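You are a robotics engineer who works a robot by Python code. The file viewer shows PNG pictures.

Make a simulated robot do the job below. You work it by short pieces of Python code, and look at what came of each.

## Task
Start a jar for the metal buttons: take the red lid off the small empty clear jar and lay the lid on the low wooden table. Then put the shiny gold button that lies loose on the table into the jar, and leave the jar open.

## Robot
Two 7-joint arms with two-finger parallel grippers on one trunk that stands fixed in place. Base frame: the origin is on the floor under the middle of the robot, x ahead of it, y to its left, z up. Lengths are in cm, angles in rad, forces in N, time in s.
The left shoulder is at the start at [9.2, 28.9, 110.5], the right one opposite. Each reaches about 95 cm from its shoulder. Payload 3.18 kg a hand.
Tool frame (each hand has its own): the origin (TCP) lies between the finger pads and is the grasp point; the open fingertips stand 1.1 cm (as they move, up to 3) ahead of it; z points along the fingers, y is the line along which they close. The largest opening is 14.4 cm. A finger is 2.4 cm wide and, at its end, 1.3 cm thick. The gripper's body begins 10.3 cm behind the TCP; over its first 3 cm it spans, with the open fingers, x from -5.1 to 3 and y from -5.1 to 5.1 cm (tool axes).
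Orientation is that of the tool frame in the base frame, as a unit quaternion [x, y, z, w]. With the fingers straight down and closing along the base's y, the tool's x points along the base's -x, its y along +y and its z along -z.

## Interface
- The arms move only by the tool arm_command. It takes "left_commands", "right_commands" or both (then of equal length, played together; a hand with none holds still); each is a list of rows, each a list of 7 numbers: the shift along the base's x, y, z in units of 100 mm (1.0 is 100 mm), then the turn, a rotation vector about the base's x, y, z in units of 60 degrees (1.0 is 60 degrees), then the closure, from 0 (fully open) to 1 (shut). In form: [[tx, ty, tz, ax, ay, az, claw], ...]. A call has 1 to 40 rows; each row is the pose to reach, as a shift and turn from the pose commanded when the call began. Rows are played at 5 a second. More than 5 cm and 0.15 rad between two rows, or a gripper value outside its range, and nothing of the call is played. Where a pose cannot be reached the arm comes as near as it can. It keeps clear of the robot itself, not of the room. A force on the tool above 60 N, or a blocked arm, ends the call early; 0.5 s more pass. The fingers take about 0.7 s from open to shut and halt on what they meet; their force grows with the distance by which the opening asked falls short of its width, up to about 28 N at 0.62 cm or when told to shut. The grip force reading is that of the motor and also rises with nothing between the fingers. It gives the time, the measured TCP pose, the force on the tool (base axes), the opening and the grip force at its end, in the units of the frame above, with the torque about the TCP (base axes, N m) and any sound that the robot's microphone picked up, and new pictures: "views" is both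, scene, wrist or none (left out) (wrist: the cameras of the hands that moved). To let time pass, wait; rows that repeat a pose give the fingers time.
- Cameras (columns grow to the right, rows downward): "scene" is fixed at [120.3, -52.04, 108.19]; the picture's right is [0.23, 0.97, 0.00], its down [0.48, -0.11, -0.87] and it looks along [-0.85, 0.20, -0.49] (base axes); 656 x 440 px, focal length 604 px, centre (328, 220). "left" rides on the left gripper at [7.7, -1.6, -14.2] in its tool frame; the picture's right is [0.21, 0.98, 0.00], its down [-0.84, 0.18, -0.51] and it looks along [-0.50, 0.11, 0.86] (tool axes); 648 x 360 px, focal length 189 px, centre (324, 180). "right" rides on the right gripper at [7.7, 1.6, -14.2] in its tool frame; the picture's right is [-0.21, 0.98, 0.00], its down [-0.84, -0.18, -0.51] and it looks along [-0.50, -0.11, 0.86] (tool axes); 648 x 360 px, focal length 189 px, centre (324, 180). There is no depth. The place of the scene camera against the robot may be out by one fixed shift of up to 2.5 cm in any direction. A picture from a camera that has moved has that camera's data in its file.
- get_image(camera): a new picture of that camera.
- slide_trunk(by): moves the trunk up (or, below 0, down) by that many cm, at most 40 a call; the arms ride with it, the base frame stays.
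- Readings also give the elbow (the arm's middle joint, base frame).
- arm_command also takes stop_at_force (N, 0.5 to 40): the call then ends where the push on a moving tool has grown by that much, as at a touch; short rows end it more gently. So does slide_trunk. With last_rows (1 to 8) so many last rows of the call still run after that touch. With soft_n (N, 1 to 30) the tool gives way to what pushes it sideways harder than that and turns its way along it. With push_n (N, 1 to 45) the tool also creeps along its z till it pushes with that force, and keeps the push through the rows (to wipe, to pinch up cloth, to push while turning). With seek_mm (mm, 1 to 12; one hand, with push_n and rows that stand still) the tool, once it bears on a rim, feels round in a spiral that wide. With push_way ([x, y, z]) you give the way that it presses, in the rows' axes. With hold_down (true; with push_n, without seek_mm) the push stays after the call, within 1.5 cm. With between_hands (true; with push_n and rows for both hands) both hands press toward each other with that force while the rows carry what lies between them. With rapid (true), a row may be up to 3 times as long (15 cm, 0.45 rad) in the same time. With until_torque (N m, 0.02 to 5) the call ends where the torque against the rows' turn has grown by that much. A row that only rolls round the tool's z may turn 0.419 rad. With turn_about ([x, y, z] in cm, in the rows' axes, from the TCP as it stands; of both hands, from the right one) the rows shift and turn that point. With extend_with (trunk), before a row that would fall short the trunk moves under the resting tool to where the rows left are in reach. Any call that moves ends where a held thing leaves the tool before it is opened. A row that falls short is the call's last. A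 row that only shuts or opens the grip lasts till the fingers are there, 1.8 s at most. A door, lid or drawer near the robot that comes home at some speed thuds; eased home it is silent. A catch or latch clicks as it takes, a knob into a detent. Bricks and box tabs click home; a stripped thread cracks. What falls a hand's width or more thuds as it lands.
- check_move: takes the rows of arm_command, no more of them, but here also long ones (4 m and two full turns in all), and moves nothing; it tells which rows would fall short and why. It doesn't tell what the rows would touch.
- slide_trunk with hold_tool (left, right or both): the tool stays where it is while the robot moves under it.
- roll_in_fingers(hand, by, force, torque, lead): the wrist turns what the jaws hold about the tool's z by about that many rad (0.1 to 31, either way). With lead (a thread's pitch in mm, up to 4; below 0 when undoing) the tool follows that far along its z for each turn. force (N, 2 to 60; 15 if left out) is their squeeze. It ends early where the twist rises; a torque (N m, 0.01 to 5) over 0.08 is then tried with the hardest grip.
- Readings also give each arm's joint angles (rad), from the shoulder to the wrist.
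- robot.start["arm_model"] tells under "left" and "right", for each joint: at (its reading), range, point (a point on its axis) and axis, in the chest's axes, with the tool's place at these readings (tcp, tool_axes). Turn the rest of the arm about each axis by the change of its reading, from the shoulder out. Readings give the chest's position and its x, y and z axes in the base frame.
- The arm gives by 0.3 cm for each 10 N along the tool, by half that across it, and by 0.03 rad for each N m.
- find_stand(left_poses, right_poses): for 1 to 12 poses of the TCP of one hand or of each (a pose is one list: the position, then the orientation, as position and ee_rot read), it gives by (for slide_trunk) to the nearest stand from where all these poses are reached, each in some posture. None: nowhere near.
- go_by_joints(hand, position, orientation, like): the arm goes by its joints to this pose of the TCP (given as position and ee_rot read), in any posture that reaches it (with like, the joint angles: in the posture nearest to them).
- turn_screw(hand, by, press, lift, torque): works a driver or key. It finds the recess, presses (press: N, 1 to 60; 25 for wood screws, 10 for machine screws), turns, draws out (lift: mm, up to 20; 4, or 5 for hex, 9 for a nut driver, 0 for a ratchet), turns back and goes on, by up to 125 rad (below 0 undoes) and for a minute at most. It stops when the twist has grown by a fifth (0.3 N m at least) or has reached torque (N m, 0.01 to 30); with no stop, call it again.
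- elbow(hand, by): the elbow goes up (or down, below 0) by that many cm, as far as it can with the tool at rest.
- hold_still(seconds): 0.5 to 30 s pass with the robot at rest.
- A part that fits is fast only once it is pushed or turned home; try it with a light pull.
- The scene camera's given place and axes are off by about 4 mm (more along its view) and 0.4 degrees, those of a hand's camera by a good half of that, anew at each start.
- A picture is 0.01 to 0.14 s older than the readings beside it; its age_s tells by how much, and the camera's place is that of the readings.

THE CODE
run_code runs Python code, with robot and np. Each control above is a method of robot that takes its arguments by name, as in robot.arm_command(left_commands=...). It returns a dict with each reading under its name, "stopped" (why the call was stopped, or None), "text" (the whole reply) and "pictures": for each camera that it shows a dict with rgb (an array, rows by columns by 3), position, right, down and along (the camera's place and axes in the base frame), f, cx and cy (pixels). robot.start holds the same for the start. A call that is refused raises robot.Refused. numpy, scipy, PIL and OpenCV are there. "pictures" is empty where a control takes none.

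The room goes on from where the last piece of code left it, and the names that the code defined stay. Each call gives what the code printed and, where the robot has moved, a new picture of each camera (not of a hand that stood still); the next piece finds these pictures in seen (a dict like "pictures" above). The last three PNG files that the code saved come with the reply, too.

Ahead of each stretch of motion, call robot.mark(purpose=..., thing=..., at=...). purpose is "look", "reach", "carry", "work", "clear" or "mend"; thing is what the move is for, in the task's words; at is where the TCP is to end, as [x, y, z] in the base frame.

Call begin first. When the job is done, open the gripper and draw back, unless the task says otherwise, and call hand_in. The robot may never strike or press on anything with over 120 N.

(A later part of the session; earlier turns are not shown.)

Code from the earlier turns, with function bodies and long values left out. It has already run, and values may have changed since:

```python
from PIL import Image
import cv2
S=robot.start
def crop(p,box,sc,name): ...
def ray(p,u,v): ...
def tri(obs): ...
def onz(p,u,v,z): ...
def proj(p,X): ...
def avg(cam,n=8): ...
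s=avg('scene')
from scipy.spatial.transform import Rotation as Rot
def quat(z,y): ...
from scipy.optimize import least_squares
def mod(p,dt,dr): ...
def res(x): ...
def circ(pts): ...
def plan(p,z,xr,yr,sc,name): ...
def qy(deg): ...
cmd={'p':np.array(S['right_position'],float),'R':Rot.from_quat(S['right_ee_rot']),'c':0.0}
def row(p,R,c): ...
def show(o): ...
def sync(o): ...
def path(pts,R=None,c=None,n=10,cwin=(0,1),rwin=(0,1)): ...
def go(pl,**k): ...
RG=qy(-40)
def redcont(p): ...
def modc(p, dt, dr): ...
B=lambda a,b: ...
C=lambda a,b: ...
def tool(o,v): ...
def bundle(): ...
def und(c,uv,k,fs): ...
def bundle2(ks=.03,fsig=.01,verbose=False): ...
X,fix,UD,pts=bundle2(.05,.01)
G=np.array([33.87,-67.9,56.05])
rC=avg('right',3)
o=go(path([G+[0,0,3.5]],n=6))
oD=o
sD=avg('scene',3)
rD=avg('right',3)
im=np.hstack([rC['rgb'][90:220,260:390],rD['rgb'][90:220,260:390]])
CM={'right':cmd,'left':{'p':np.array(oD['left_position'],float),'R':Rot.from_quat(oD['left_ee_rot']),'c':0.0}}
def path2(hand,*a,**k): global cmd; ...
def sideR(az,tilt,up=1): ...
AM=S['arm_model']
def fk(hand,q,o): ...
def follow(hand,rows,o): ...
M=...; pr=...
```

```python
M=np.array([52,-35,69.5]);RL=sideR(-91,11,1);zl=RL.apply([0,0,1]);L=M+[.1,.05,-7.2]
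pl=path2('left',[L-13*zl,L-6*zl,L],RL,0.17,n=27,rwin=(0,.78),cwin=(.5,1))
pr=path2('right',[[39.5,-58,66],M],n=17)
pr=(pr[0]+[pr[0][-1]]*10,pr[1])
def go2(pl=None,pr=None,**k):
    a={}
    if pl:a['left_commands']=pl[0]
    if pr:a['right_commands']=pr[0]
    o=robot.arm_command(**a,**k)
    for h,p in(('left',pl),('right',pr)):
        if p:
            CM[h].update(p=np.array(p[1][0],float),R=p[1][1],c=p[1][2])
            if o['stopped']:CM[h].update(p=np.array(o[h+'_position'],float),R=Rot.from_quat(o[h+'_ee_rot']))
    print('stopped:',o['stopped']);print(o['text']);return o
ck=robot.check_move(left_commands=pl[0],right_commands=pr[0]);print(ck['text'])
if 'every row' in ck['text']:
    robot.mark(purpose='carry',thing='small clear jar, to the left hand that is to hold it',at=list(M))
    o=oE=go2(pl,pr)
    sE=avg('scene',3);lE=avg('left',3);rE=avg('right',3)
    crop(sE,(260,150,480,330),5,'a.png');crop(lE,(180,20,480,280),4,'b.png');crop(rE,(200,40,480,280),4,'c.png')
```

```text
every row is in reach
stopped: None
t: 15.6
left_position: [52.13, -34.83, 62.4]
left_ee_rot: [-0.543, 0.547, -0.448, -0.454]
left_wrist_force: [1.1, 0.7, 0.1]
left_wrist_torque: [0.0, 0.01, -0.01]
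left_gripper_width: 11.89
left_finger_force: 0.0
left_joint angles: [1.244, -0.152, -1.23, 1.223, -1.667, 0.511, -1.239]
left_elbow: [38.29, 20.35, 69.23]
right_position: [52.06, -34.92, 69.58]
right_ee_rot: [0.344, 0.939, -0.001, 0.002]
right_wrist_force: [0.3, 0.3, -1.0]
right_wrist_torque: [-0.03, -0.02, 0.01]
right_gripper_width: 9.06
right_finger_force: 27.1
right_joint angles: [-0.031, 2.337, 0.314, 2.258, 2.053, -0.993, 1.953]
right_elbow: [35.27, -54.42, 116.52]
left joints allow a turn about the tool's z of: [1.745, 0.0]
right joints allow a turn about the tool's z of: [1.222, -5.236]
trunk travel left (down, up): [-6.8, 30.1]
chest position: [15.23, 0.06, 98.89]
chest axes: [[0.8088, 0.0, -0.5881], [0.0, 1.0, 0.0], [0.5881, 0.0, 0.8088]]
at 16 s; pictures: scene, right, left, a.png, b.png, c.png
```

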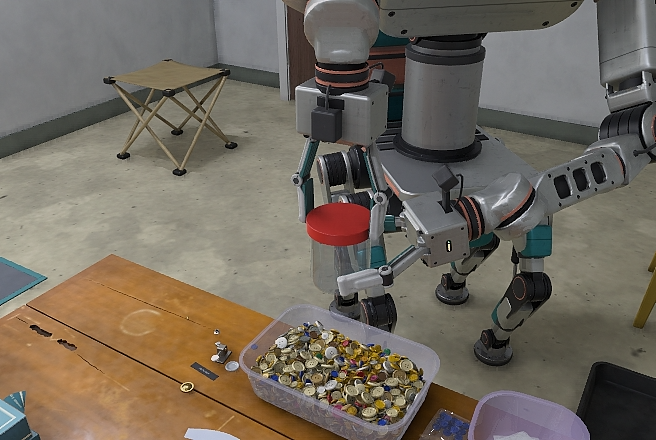

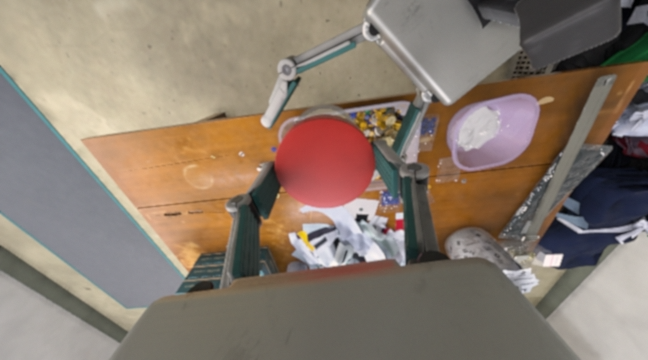

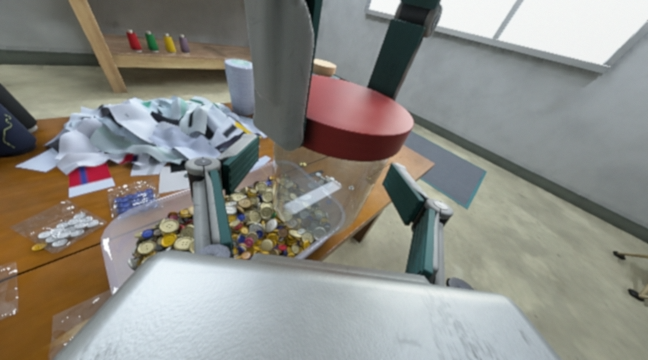

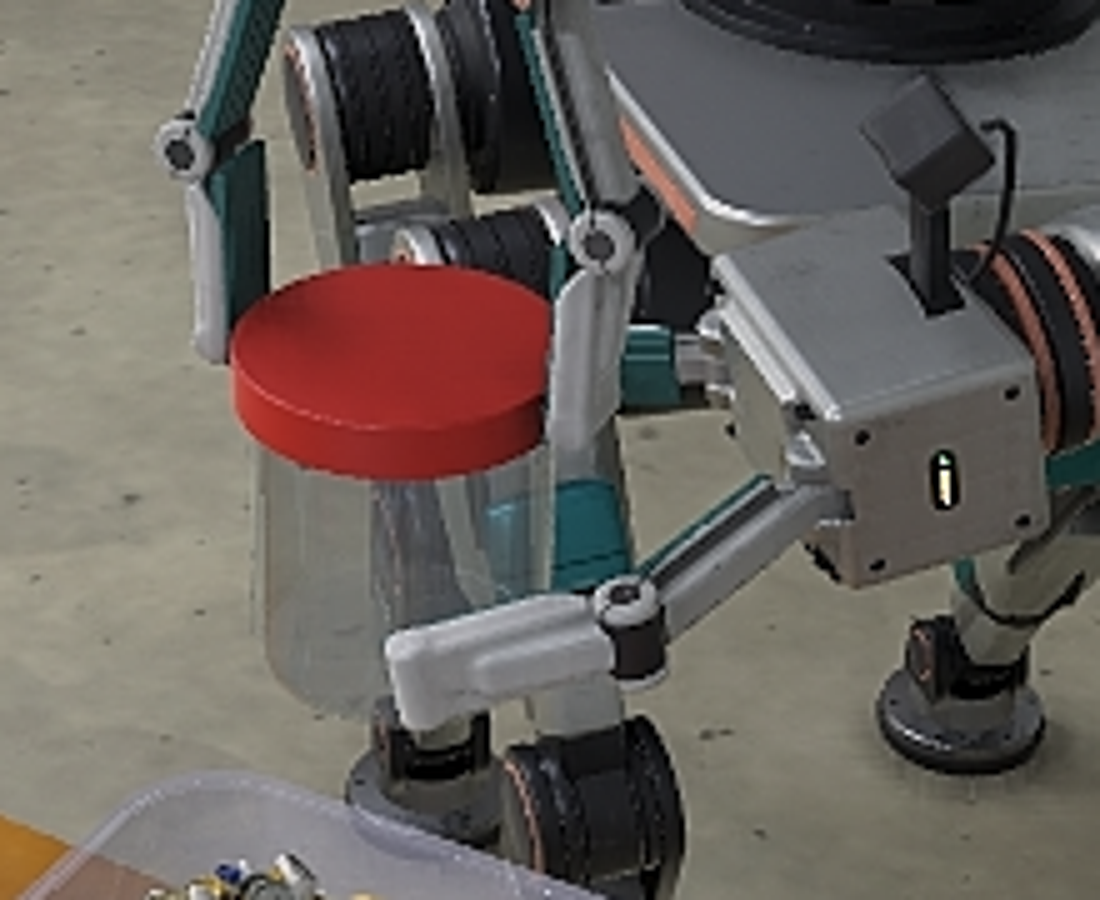

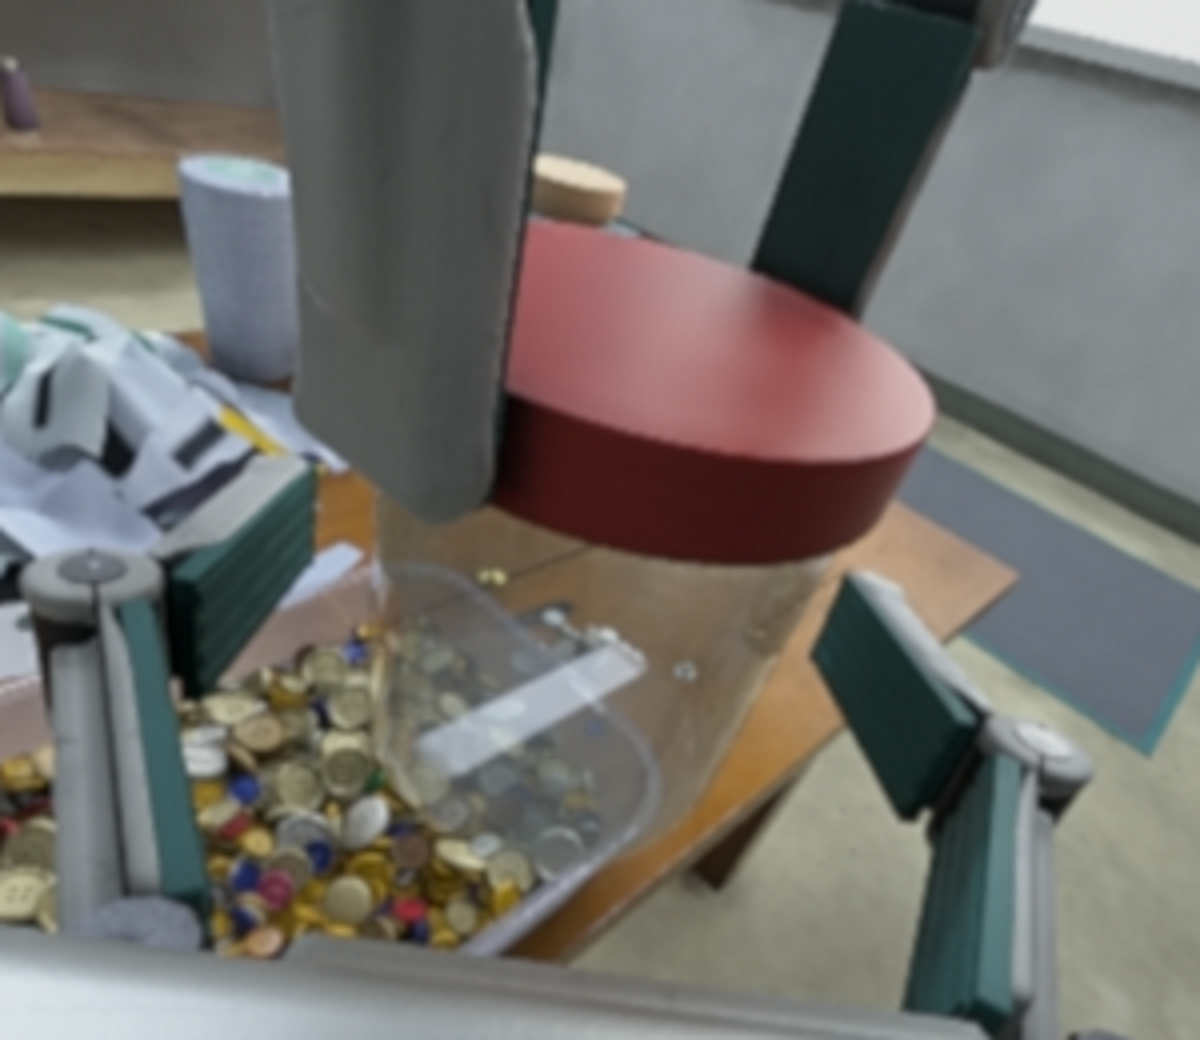

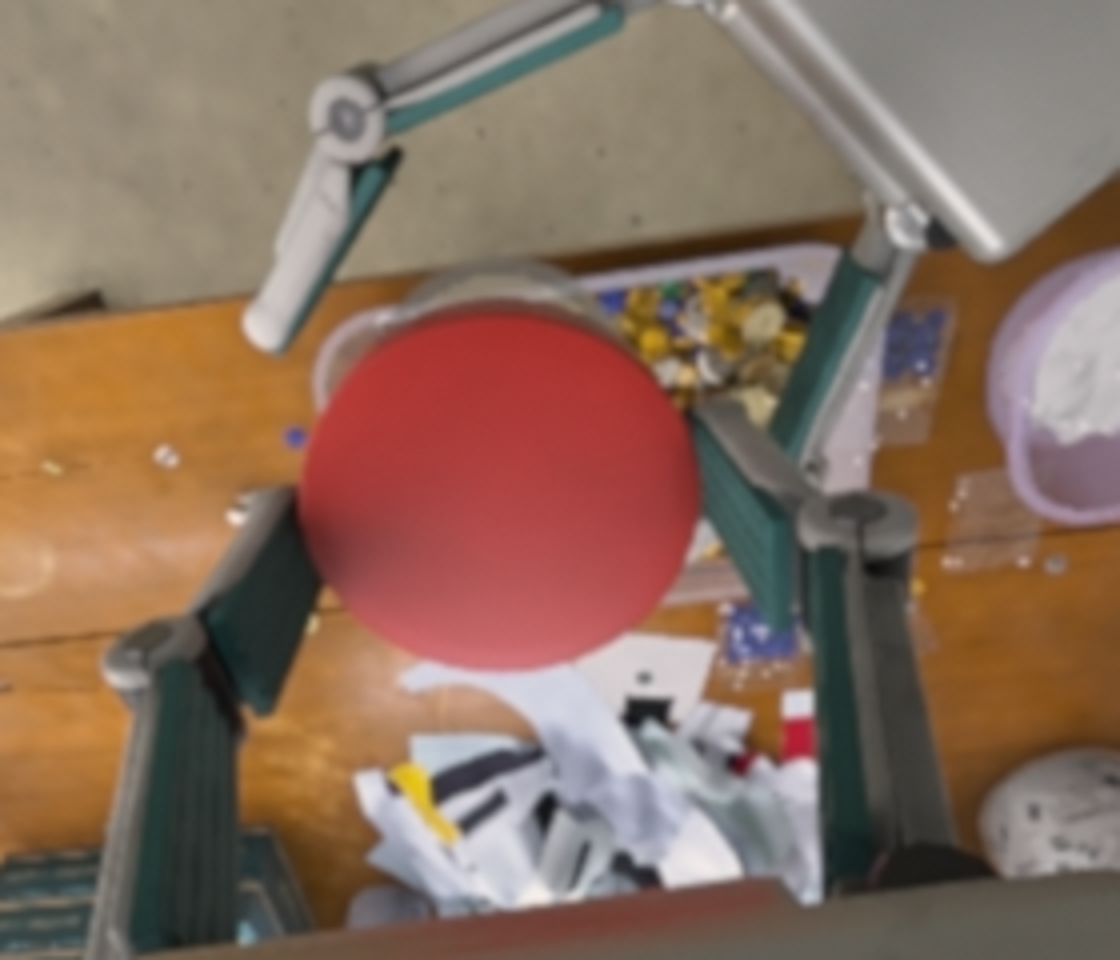

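```python
def ring(c,R,n=60):
    t=np.linspace(0,2*np.pi,n);return np.array(c)+np.c_[R*np.cos(t),R*np.sin(t),0*t]
def over(p,box,sc,name,curves,cam=None):
    im=np.array(Image.fromarray(p['rgb']).crop(box).resize(((box[2]-box[0])*sc,(box[3]-box[1])*sc),Image.BICUBIC))
    for cv in curves:
        for u in (proj(cam or p,np.array(cv))-box[:2])*sc:cv2.circle(im,(int(u[0]),int(u[1])),2,(0,255,0),-1)
    Image.fromarray(im).save(name)
def toolL(o,v):return np.array(o['left_position'])+Rot.from_quat(o['left_ee_rot']).apply(v)
cv=[ring(tool(oE,[0,0,1.0]),4.55),ring(tool(oE,[0,0,2.6]),4.55),ring(tool(oE,[0,0,10.9]),4.05),[toolL(oE,[a,b*5.95,2.0]) for a in(-1.2,1.2) for b in(-1,1)]]
over(lE,(180,20,480,280),4,'a.png',cv);over(rE,(200,40,480,280),4,'b.png',cv);over(sE,(280,180,420,320),7,'c.png',cv,fix('s',sE))
```

```text
at 16 s; pictures: a.png, b.png, c.png
```

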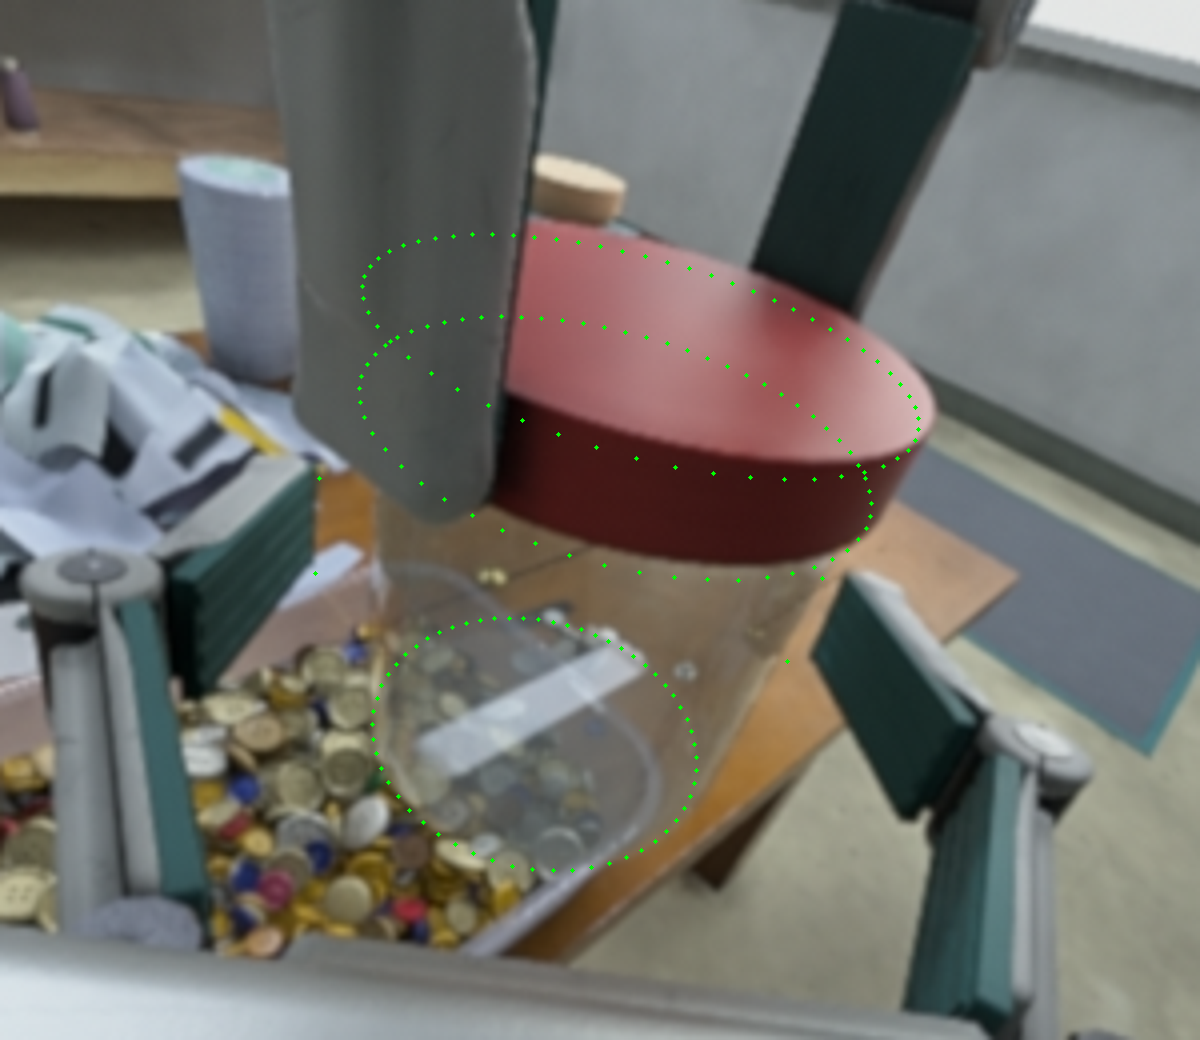

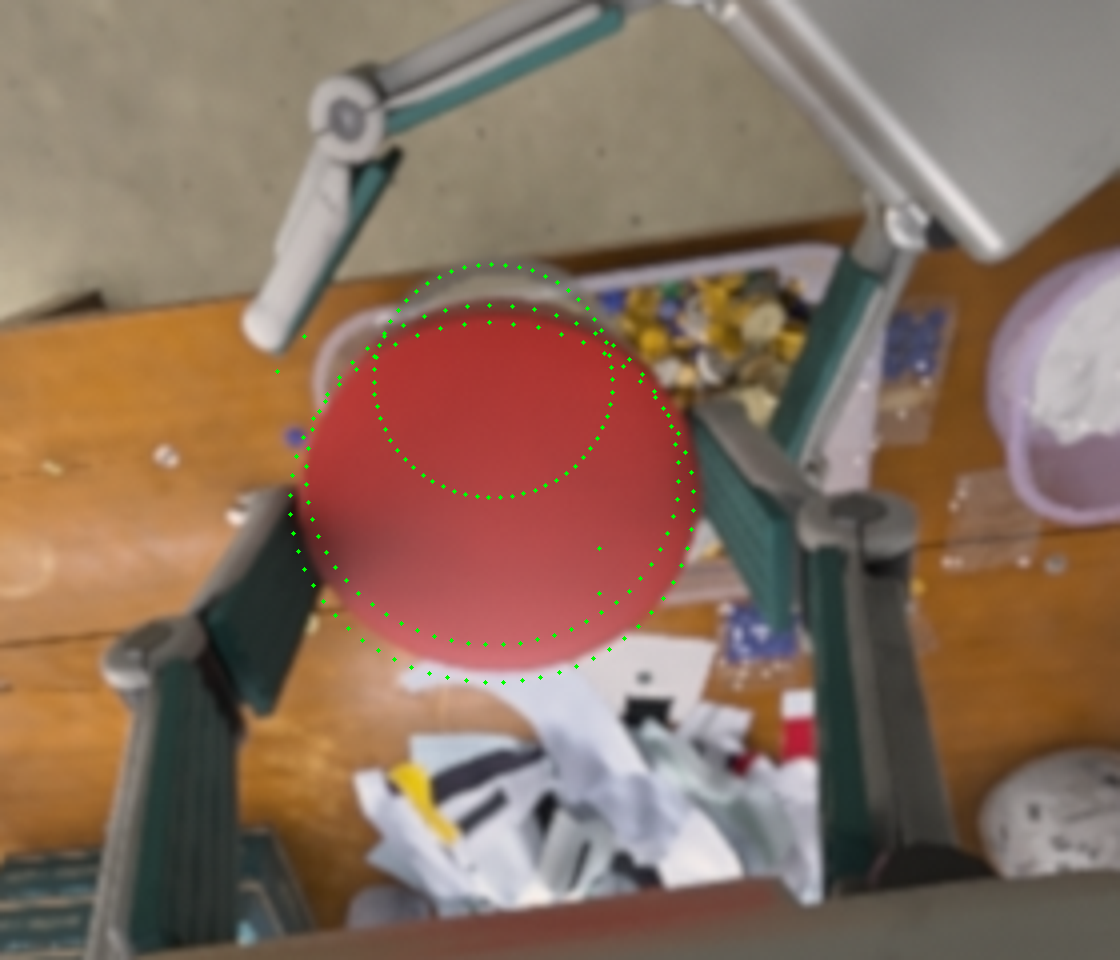

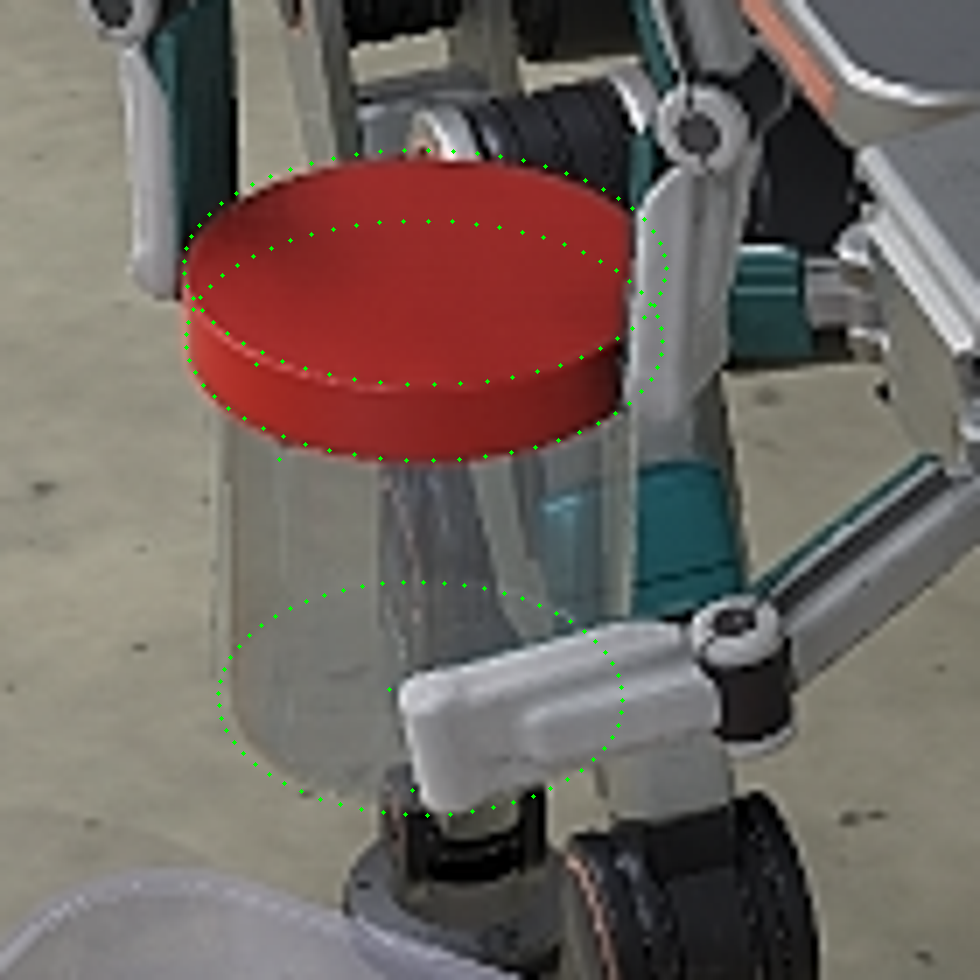

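```python
robot.mark(purpose='reach',thing='small clear jar',at=list(L))
rows=[[0,0,0,0,0,0,c] for c in(.28,.36,.42,.49)]
o=oF=go2(pl=(rows,(L,RL,.49)))
```

```text
stopped: None
t: 18.1
left_position: [52.05, -34.9, 62.35]
left_ee_rot: [-0.543, 0.546, -0.448, -0.454]
left_wrist_force: [1.2, -0.6, 0.4]
left_mean force: [0.16, 0.05, 0.01]
left_wrist_torque: [0.04, 0.04, 0.04]
left_gripper_width: 7.92
left_finger_force: 16.3
left_joint angles: [1.244, -0.152, -1.23, 1.223, -1.667, 0.51, -1.237]
left_elbow: [38.29, 20.35, 69.23]
right_position: [52.05, -34.92, 69.58]
right_ee_rot: [0.344, 0.939, -0.002, 0.001]
right_wrist_force: [0.2, 0.0, -0.1]
right_mean force: [-0.38, -0.1, -0.56]
right_wrist_torque: [0.0, 0.04, 0.02]
right_gripper_width: 9.06
right_finger_force: 26.4
right_joint angles: [-0.031, 2.339, 0.314, 2.257, 2.054, -0.993, 1.953]
right_elbow: [35.27, -54.42, 116.52]
left joints allow a turn about the tool's z of: [1.745, 0.0]
trunk travel left (down, up): [-6.8, 30.1]
chest position: [15.23, 0.06, 98.89]
chest axes: [[0.8088, 0.0, -0.5881], [0.0, 1.0, 0.0], [0.5881, 0.0, 0.8088]]
at 18 s; pictures: scene, left
```

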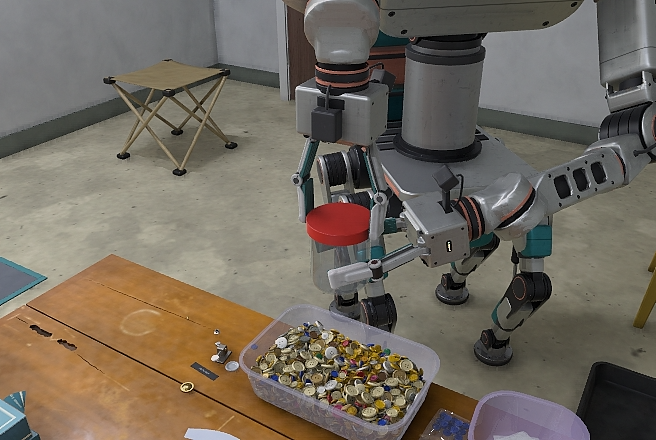

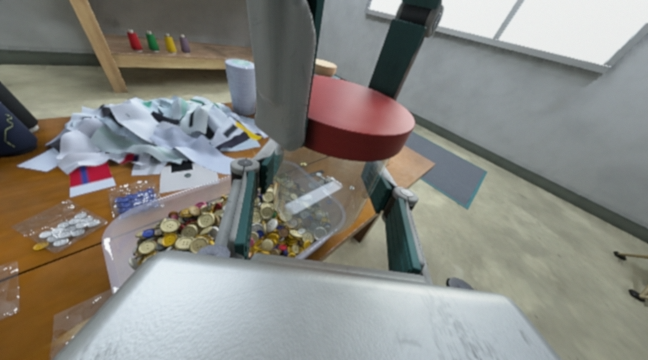

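```python
robot.mark(purpose='work',thing='red lid',at=list(M+[0,0,3]))
zs=[0,.15,.4,.7,1.0,1.3,1.6,2.0,2.5,3.0]
pr=([[0,0,z/10,0,0,0,.425] for z in zs],(M+[0,0,3],RG,.425))
pl=([[0,0,0,0,0,0,.53]]*len(zs),(L,RL,.53))
o=oG=go2(pl,pr,stop_at_force=20)
sG=avg('scene',3);lG=avg('left',3)
crop(sG,(280,160,420,320),6,'a.png');crop(lG,(180,0,480,280),4,'b.png')
```

```text
stopped: None
t: 20.8
left_position: [52.07, -34.92, 62.39]
left_ee_rot: [-0.543, 0.547, -0.447, -0.453]
left_wrist_force: [-0.1, 0.4, -0.6]
left_wrist_torque: [0.02, -0.06, 0.0]
left_gripper_width: 7.92
left_finger_force: 27.2
left_joint angles: [1.244, -0.152, -1.232, 1.225, -1.67, 0.508, -1.234]
left_elbow: [38.36, 20.55, 68.91]
right_position: [52.03, -34.78, 72.49]
right_ee_rot: [0.344, 0.939, -0.001, 0.002]
right_wrist_force: [-0.6, 0.3, 0.0]
right_wrist_torque: [-0.01, -0.01, 0.0]
right_gripper_width: 9.06
right_finger_force: 26.8
right_joint angles: [0.054, 2.335, 0.314, 2.262, 2.157, -1.051, 1.916]
right_elbow: [33.56, -54.25, 117.75]
left joints allow a turn about the tool's z of: [1.745, 0.0]
right joints allow a turn about the tool's z of: [1.222, -5.236]
trunk travel left (down, up): [-6.8, 30.1]
chest position: [15.24, 0.06, 98.89]
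chest axes: [[0.8087, 0.0, -0.5882], [0.0, 1.0, 0.0001], [0.5882, 0.0, 0.8087]]
heard: pop
at 21 s; pictures: scene, right, a.png, b.png
```

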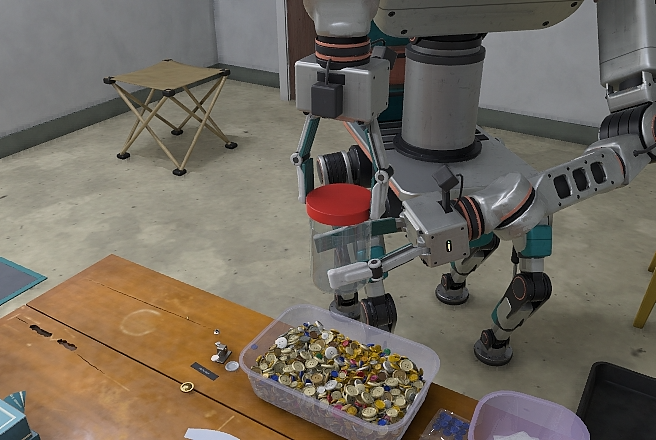

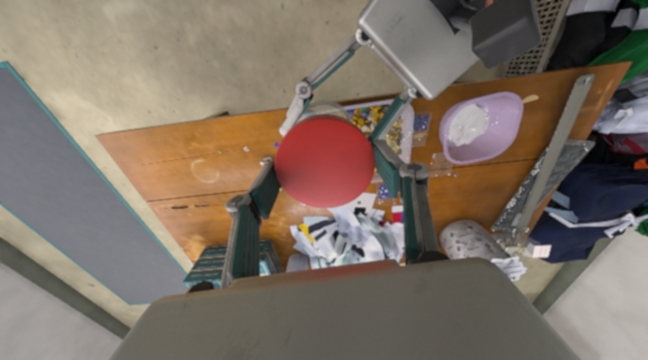

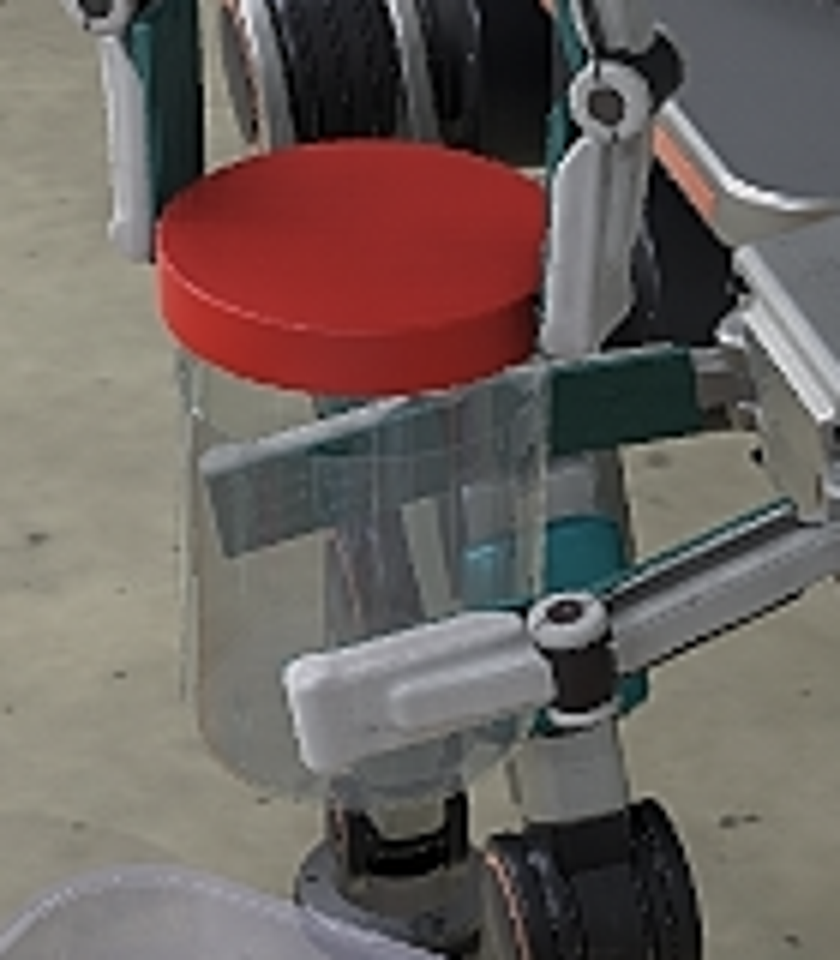

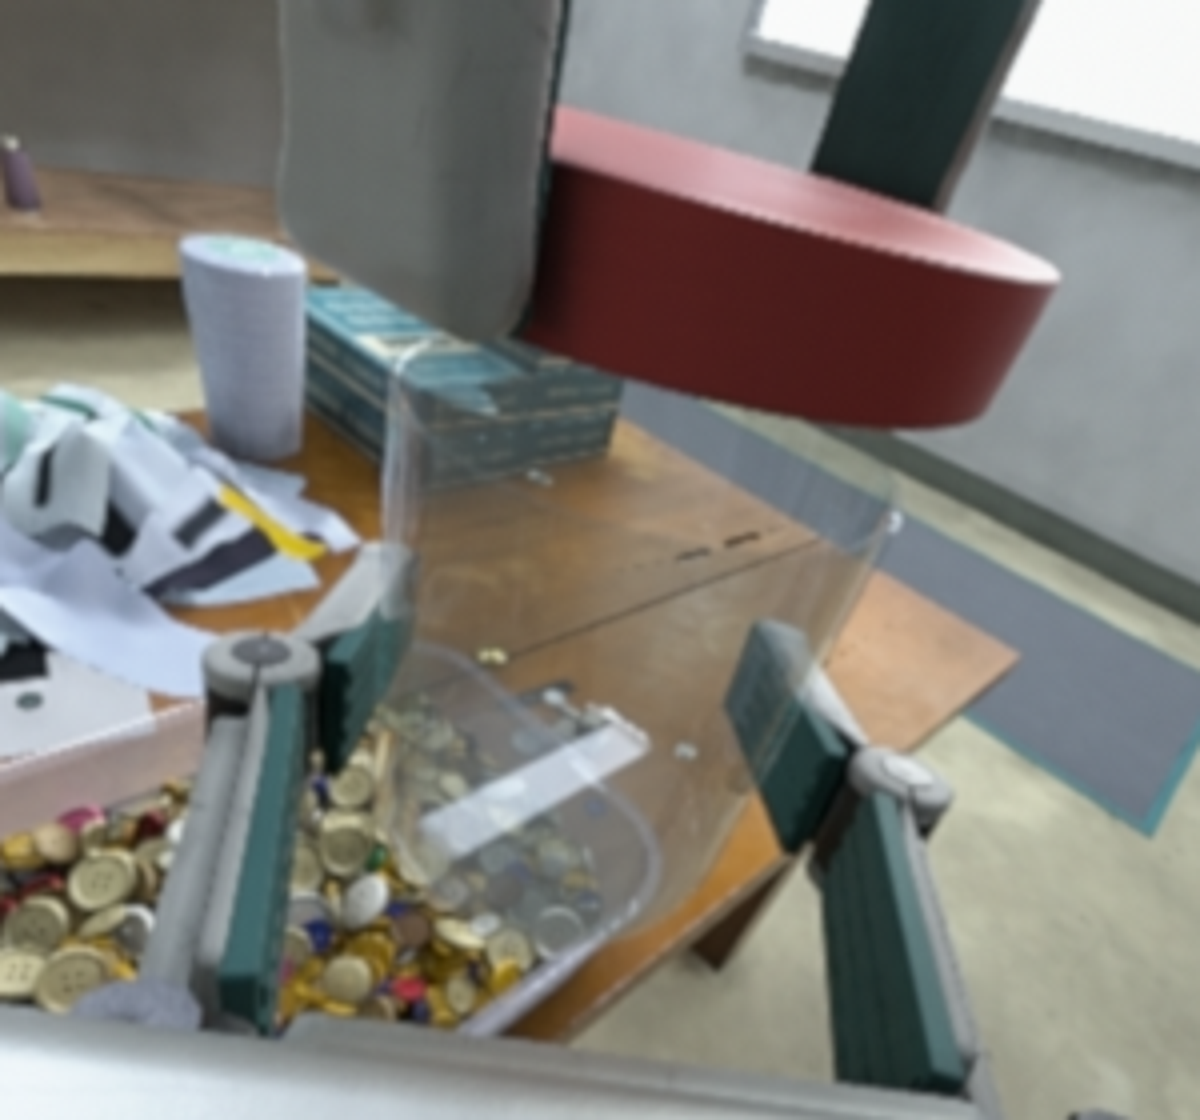

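```python
D=np.array([47.5,-70,48.8])
pr=path2('right',[[51.2,-42,73.3],[50,-52,71],[47.8,-68,56],D],n=16)
ck=robot.check_move(right_commands=pr[0]);print(ck['text'])
if 'every row' in ck['text']:
    robot.mark(purpose='carry',thing='red lid',at=[47.5,-70,47.9])
    o=oH=go(pr)
    rH=avg('right',3)
    if not o['stopped']:
        o=oI=go(([[0,0,-z/10,0,0,0,.425] for z in np.arange(.2,1.7,.2)],(D-[0,0,1.6],RG,.425)),stop_at_force=3)
    sI=avg('scene',3);rI=avg('right',3);lI=avg('left',3)
    crop(sI,(20,280,220,420),6,'a.png');crop(rI,(200,20,560,260),4,'b.png');crop(lI,(240,60,440,260),5,'c.png')
```

```text
every row is in reach
stopped: None
t: 24.5
right_position: [47.47, -69.78, 48.8]
right_ee_rot: [0.344, 0.939, -0.001, 0.002]
right_wrist_force: [0.8, 0.4, 0.7]
right_wrist_torque: [0.01, 0.03, 0.01]
right_gripper_width: 9.06
right_finger_force: 27.2
right_joint angles: [0.614, 1.471, -0.548, 1.468, 1.833, -1.166, 0.963]
right_elbow: [19.59, -64.77, 92.19]
right joints allow a turn about the tool's z of: [1.92, -4.014]
trunk travel left (down, up): [-6.8, 30.1]
chest position: [15.46, 0.05, 98.71]
chest axes: [[0.8056, 0.0, -0.5925], [0.0, 1.0, 0.0], [0.5925, 0.0, 0.8056]]
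stopped: stopped in row 8 (right hand): the force on the tool changed by as much as was asked; the commanded pose now lies on the row's line, as far along as the tool got
t: 26.5
right_position: [47.58, -69.98, 47.73]
right_ee_rot: [0.344, 0.939, -0.002, 0.002]
right_wrist_force: [0.0, 0.2, 0.7]
right_wrist_torque: [-0.03, 0.02, 0.02]
right_gripper_width: 9.06
right_finger_force: 26.9
right_joint angles: [0.621, 1.442, -0.548, 1.445, 1.812, -1.171, 0.96]
right_elbow: [19.42, -64.48, 91.13]
right joints allow a turn about the tool's z of: [1.92, -4.014]
trunk travel left (down, up): [-6.8, 30.2]
chest position: [15.47, 0.05, 98.7]
chest axes: [[0.8055, 0.0, -0.5926], [0.0, 1.0, 0.0], [0.5926, 0.0, 0.8055]]
stopped in row 8 (right hand): the force on the tool changed by as much as was asked; the commanded pose now lies on the row's line, as far along as the tool got
at 26 s; pictures: scene, right, a.png, b.png, c.png
```

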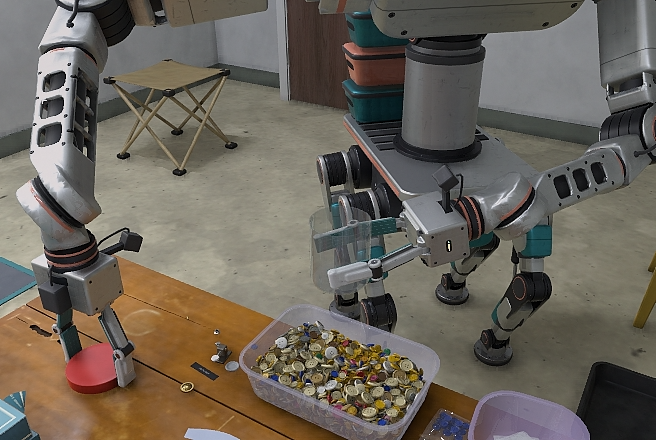

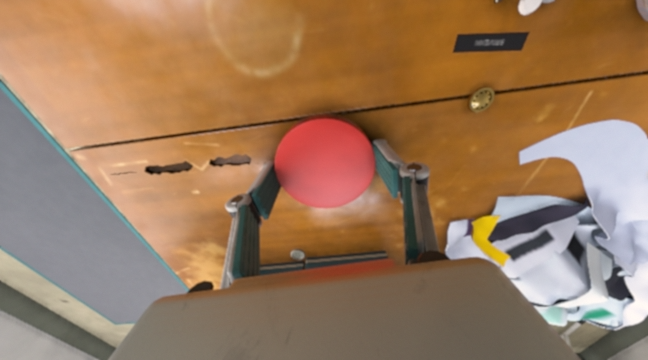

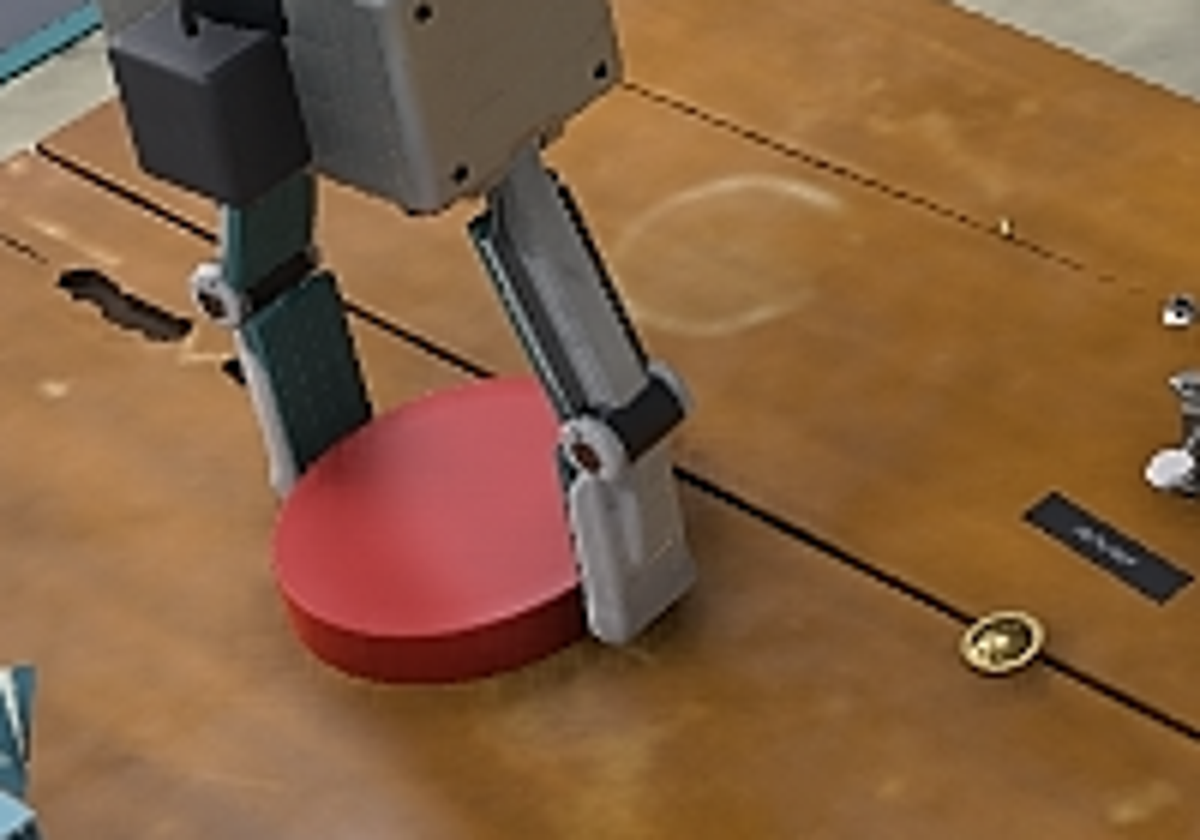

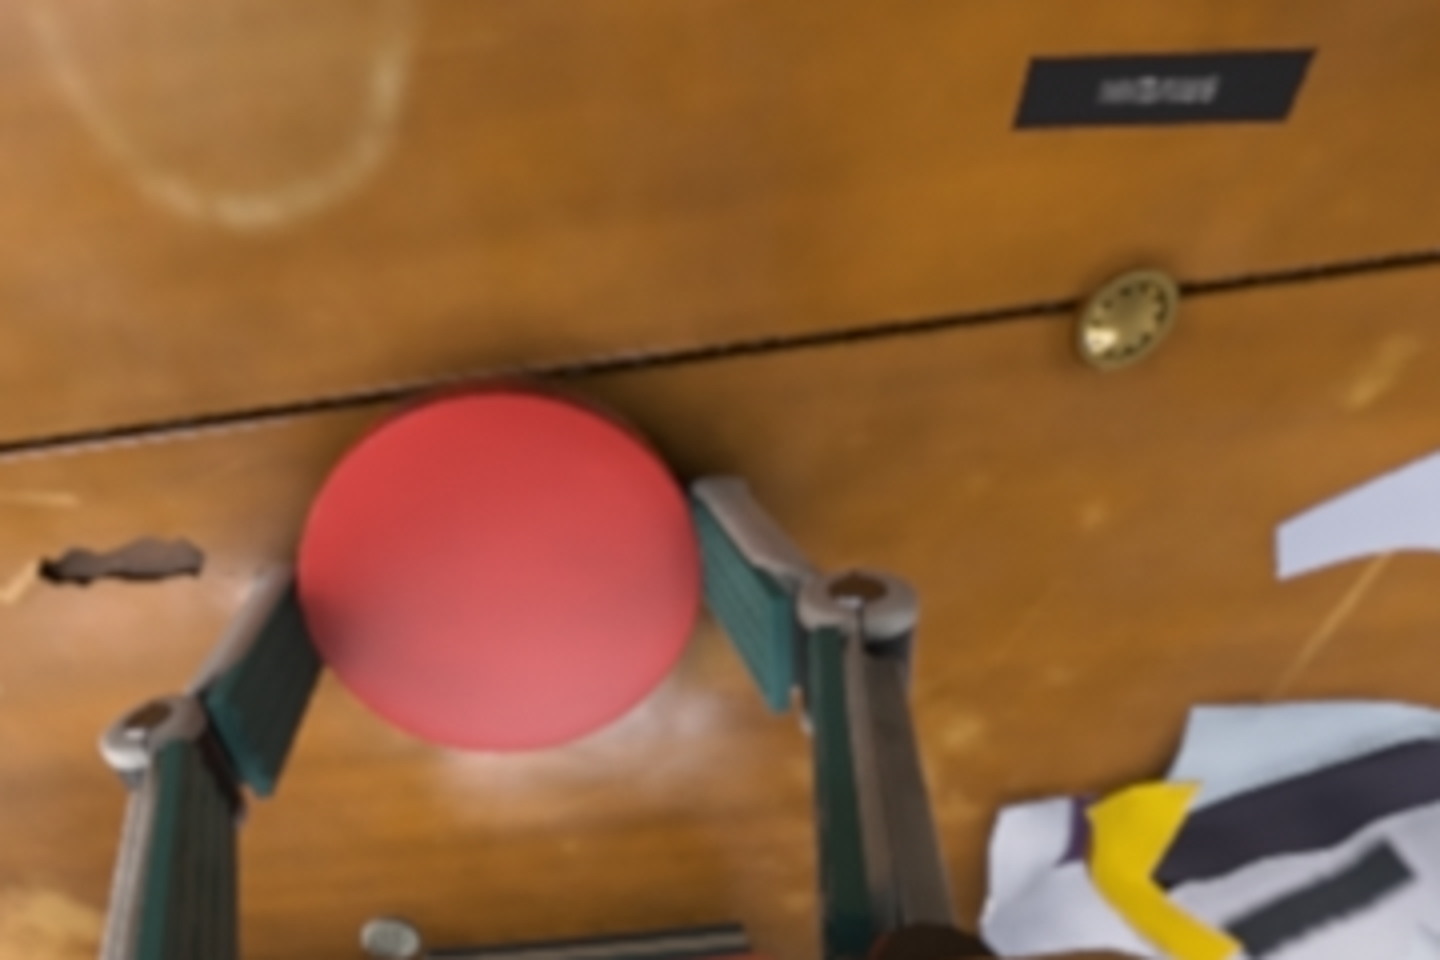

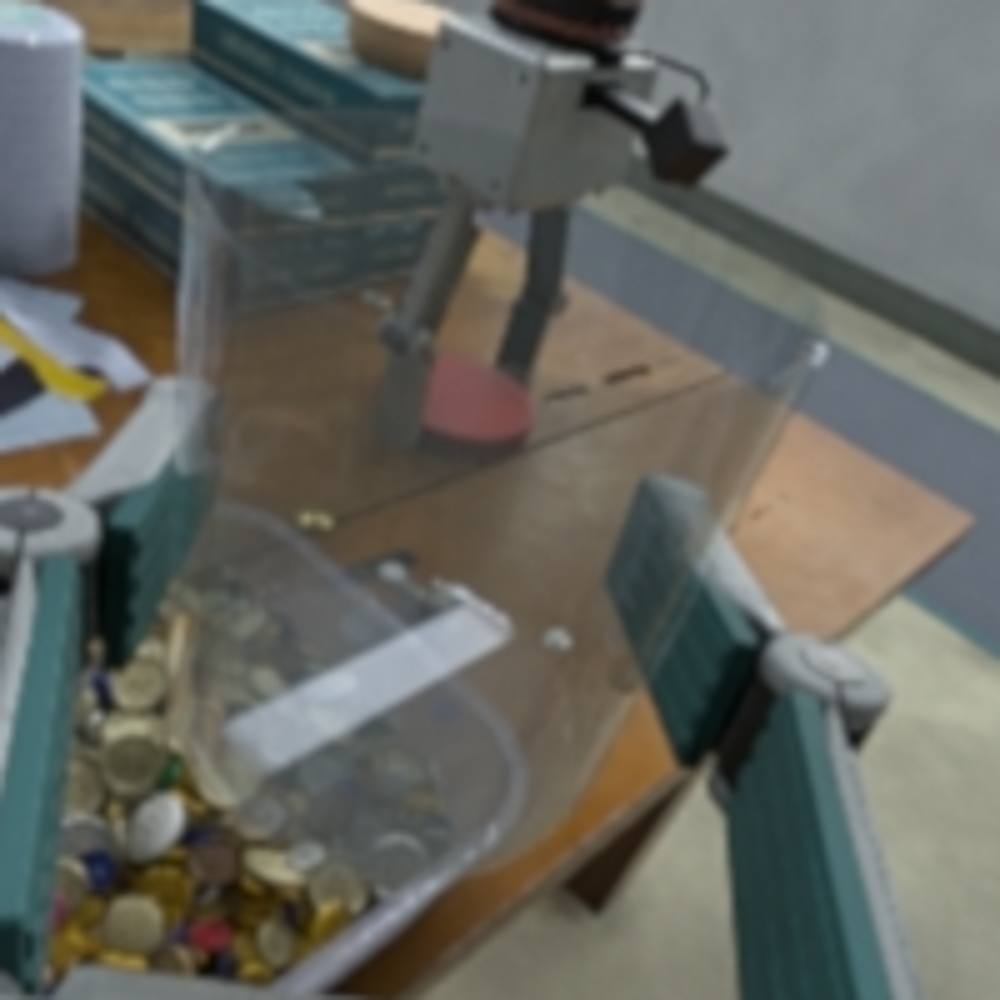

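```python
for z in(45.3,45.5):print(onz(rI,482,99.75,z),onz(fix('r',rI),482,99.75,z),onz(fix('s',s),187,387,z))
Bp=(onz(fix('r',rI),482,99.75,45.4)+np.array([54.2,-57.7,45.4]))/2;print(Bp)
assert np.linalg.norm(Bp[:2]-[54.2,-57.7])<1
p0=cmd['p'].copy()
robot.mark(purpose='clear',thing='red lid',at=list(p0+[0,0,3.2]))
rows=[row(p0,cmd['R'],.33),row(p0,cmd['R'],.26),row(p0+[0,0,.4],cmd['R'],.25),row(p0+[0,0,1.7],cmd['R'],.25),row(p0+[0,0,3.2],cmd['R'],.25)]
o=go((rows,(p0+[0,0,3.2],cmd['R'],.25)))
robot.mark(purpose='reach',thing='gold button',at=[Bp[0],Bp[1],48.2])
pr=path2('right',[[50.3,-64.8,52.6],[Bp[0],Bp[1],50.6]],RG,.73,n=8,cwin=(.15,.9))
o=oJ=go(pr)
sJ=avg('scene',3);rJ=avg('right',4)
crop(sJ,(130,320,250,420),8,'a.png');crop(rJ,(260,80,400,200),8,'b.png')
```

```text
[ 54.39500921 -57.37569479  45.3       ] [ 54.39596256 -57.41470597  45.3       ] [ 54.11915535 -57.64104676  45.3       ]
[ 54.25524934 -57.44889965  45.5       ] [ 54.25693971 -57.48714049  45.5       ] [ 54.33015706 -57.62427585  45.5       ]
[ 54.26322557 -57.57546162  45.4       ]
stopped: None
t: 28.5
right_position: [47.37, -69.93, 50.91]
right_ee_rot: [0.344, 0.939, -0.002, 0.002]
right_wrist_force: [-0.9, 0.8, -0.7]
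right_wrist_torque: [0.0, 0.02, 0.02]
right_gripper_width: 10.71
right_finger_force: 0.1
right_joint angles: [0.597, 1.536, -0.546, 1.51, 1.876, -1.154, 0.972]
right_elbow: [19.81, -65.34, 94.97]
right joints allow a turn about the tool's z of: [1.92, -3.84]
trunk travel left (down, up): [-6.8, 30.2]
chest position: [15.47, 0.04, 98.7]
chest axes: [[0.8054, 0.0001, -0.5927], [0.0, 1.0, 0.0001], [0.5927, -0.0001, 0.8054]]
stopped: None
t: 30.6
right_position: [54.38, -57.6, 50.59]
right_ee_rot: [0.342, 0.94, -0.002, 0.001]
right_wrist_force: [-0.2, -0.2, -0.7]
right_wrist_torque: [-0.04, 0.02, -0.01]
right_gripper_width: 3.86
right_finger_force: 0.0
right_joint angles: [0.852, 1.251, -0.539, 1.667, 1.67, -1.557, 1.421]
right_elbow: [22.24, -62.88, 85.86]
right joints allow a turn about the tool's z of: [1.571, -4.363]
trunk travel left (down, up): [-6.8, 30.2]
chest position: [15.46, 0.05, 98.71]
chest axes: [[0.8056, 0.0, -0.5925], [0.0, 1.0, 0.0], [0.5925, 0.0, 0.8056]]
at 31 s; pictures: scene, right, a.png, b.png
```

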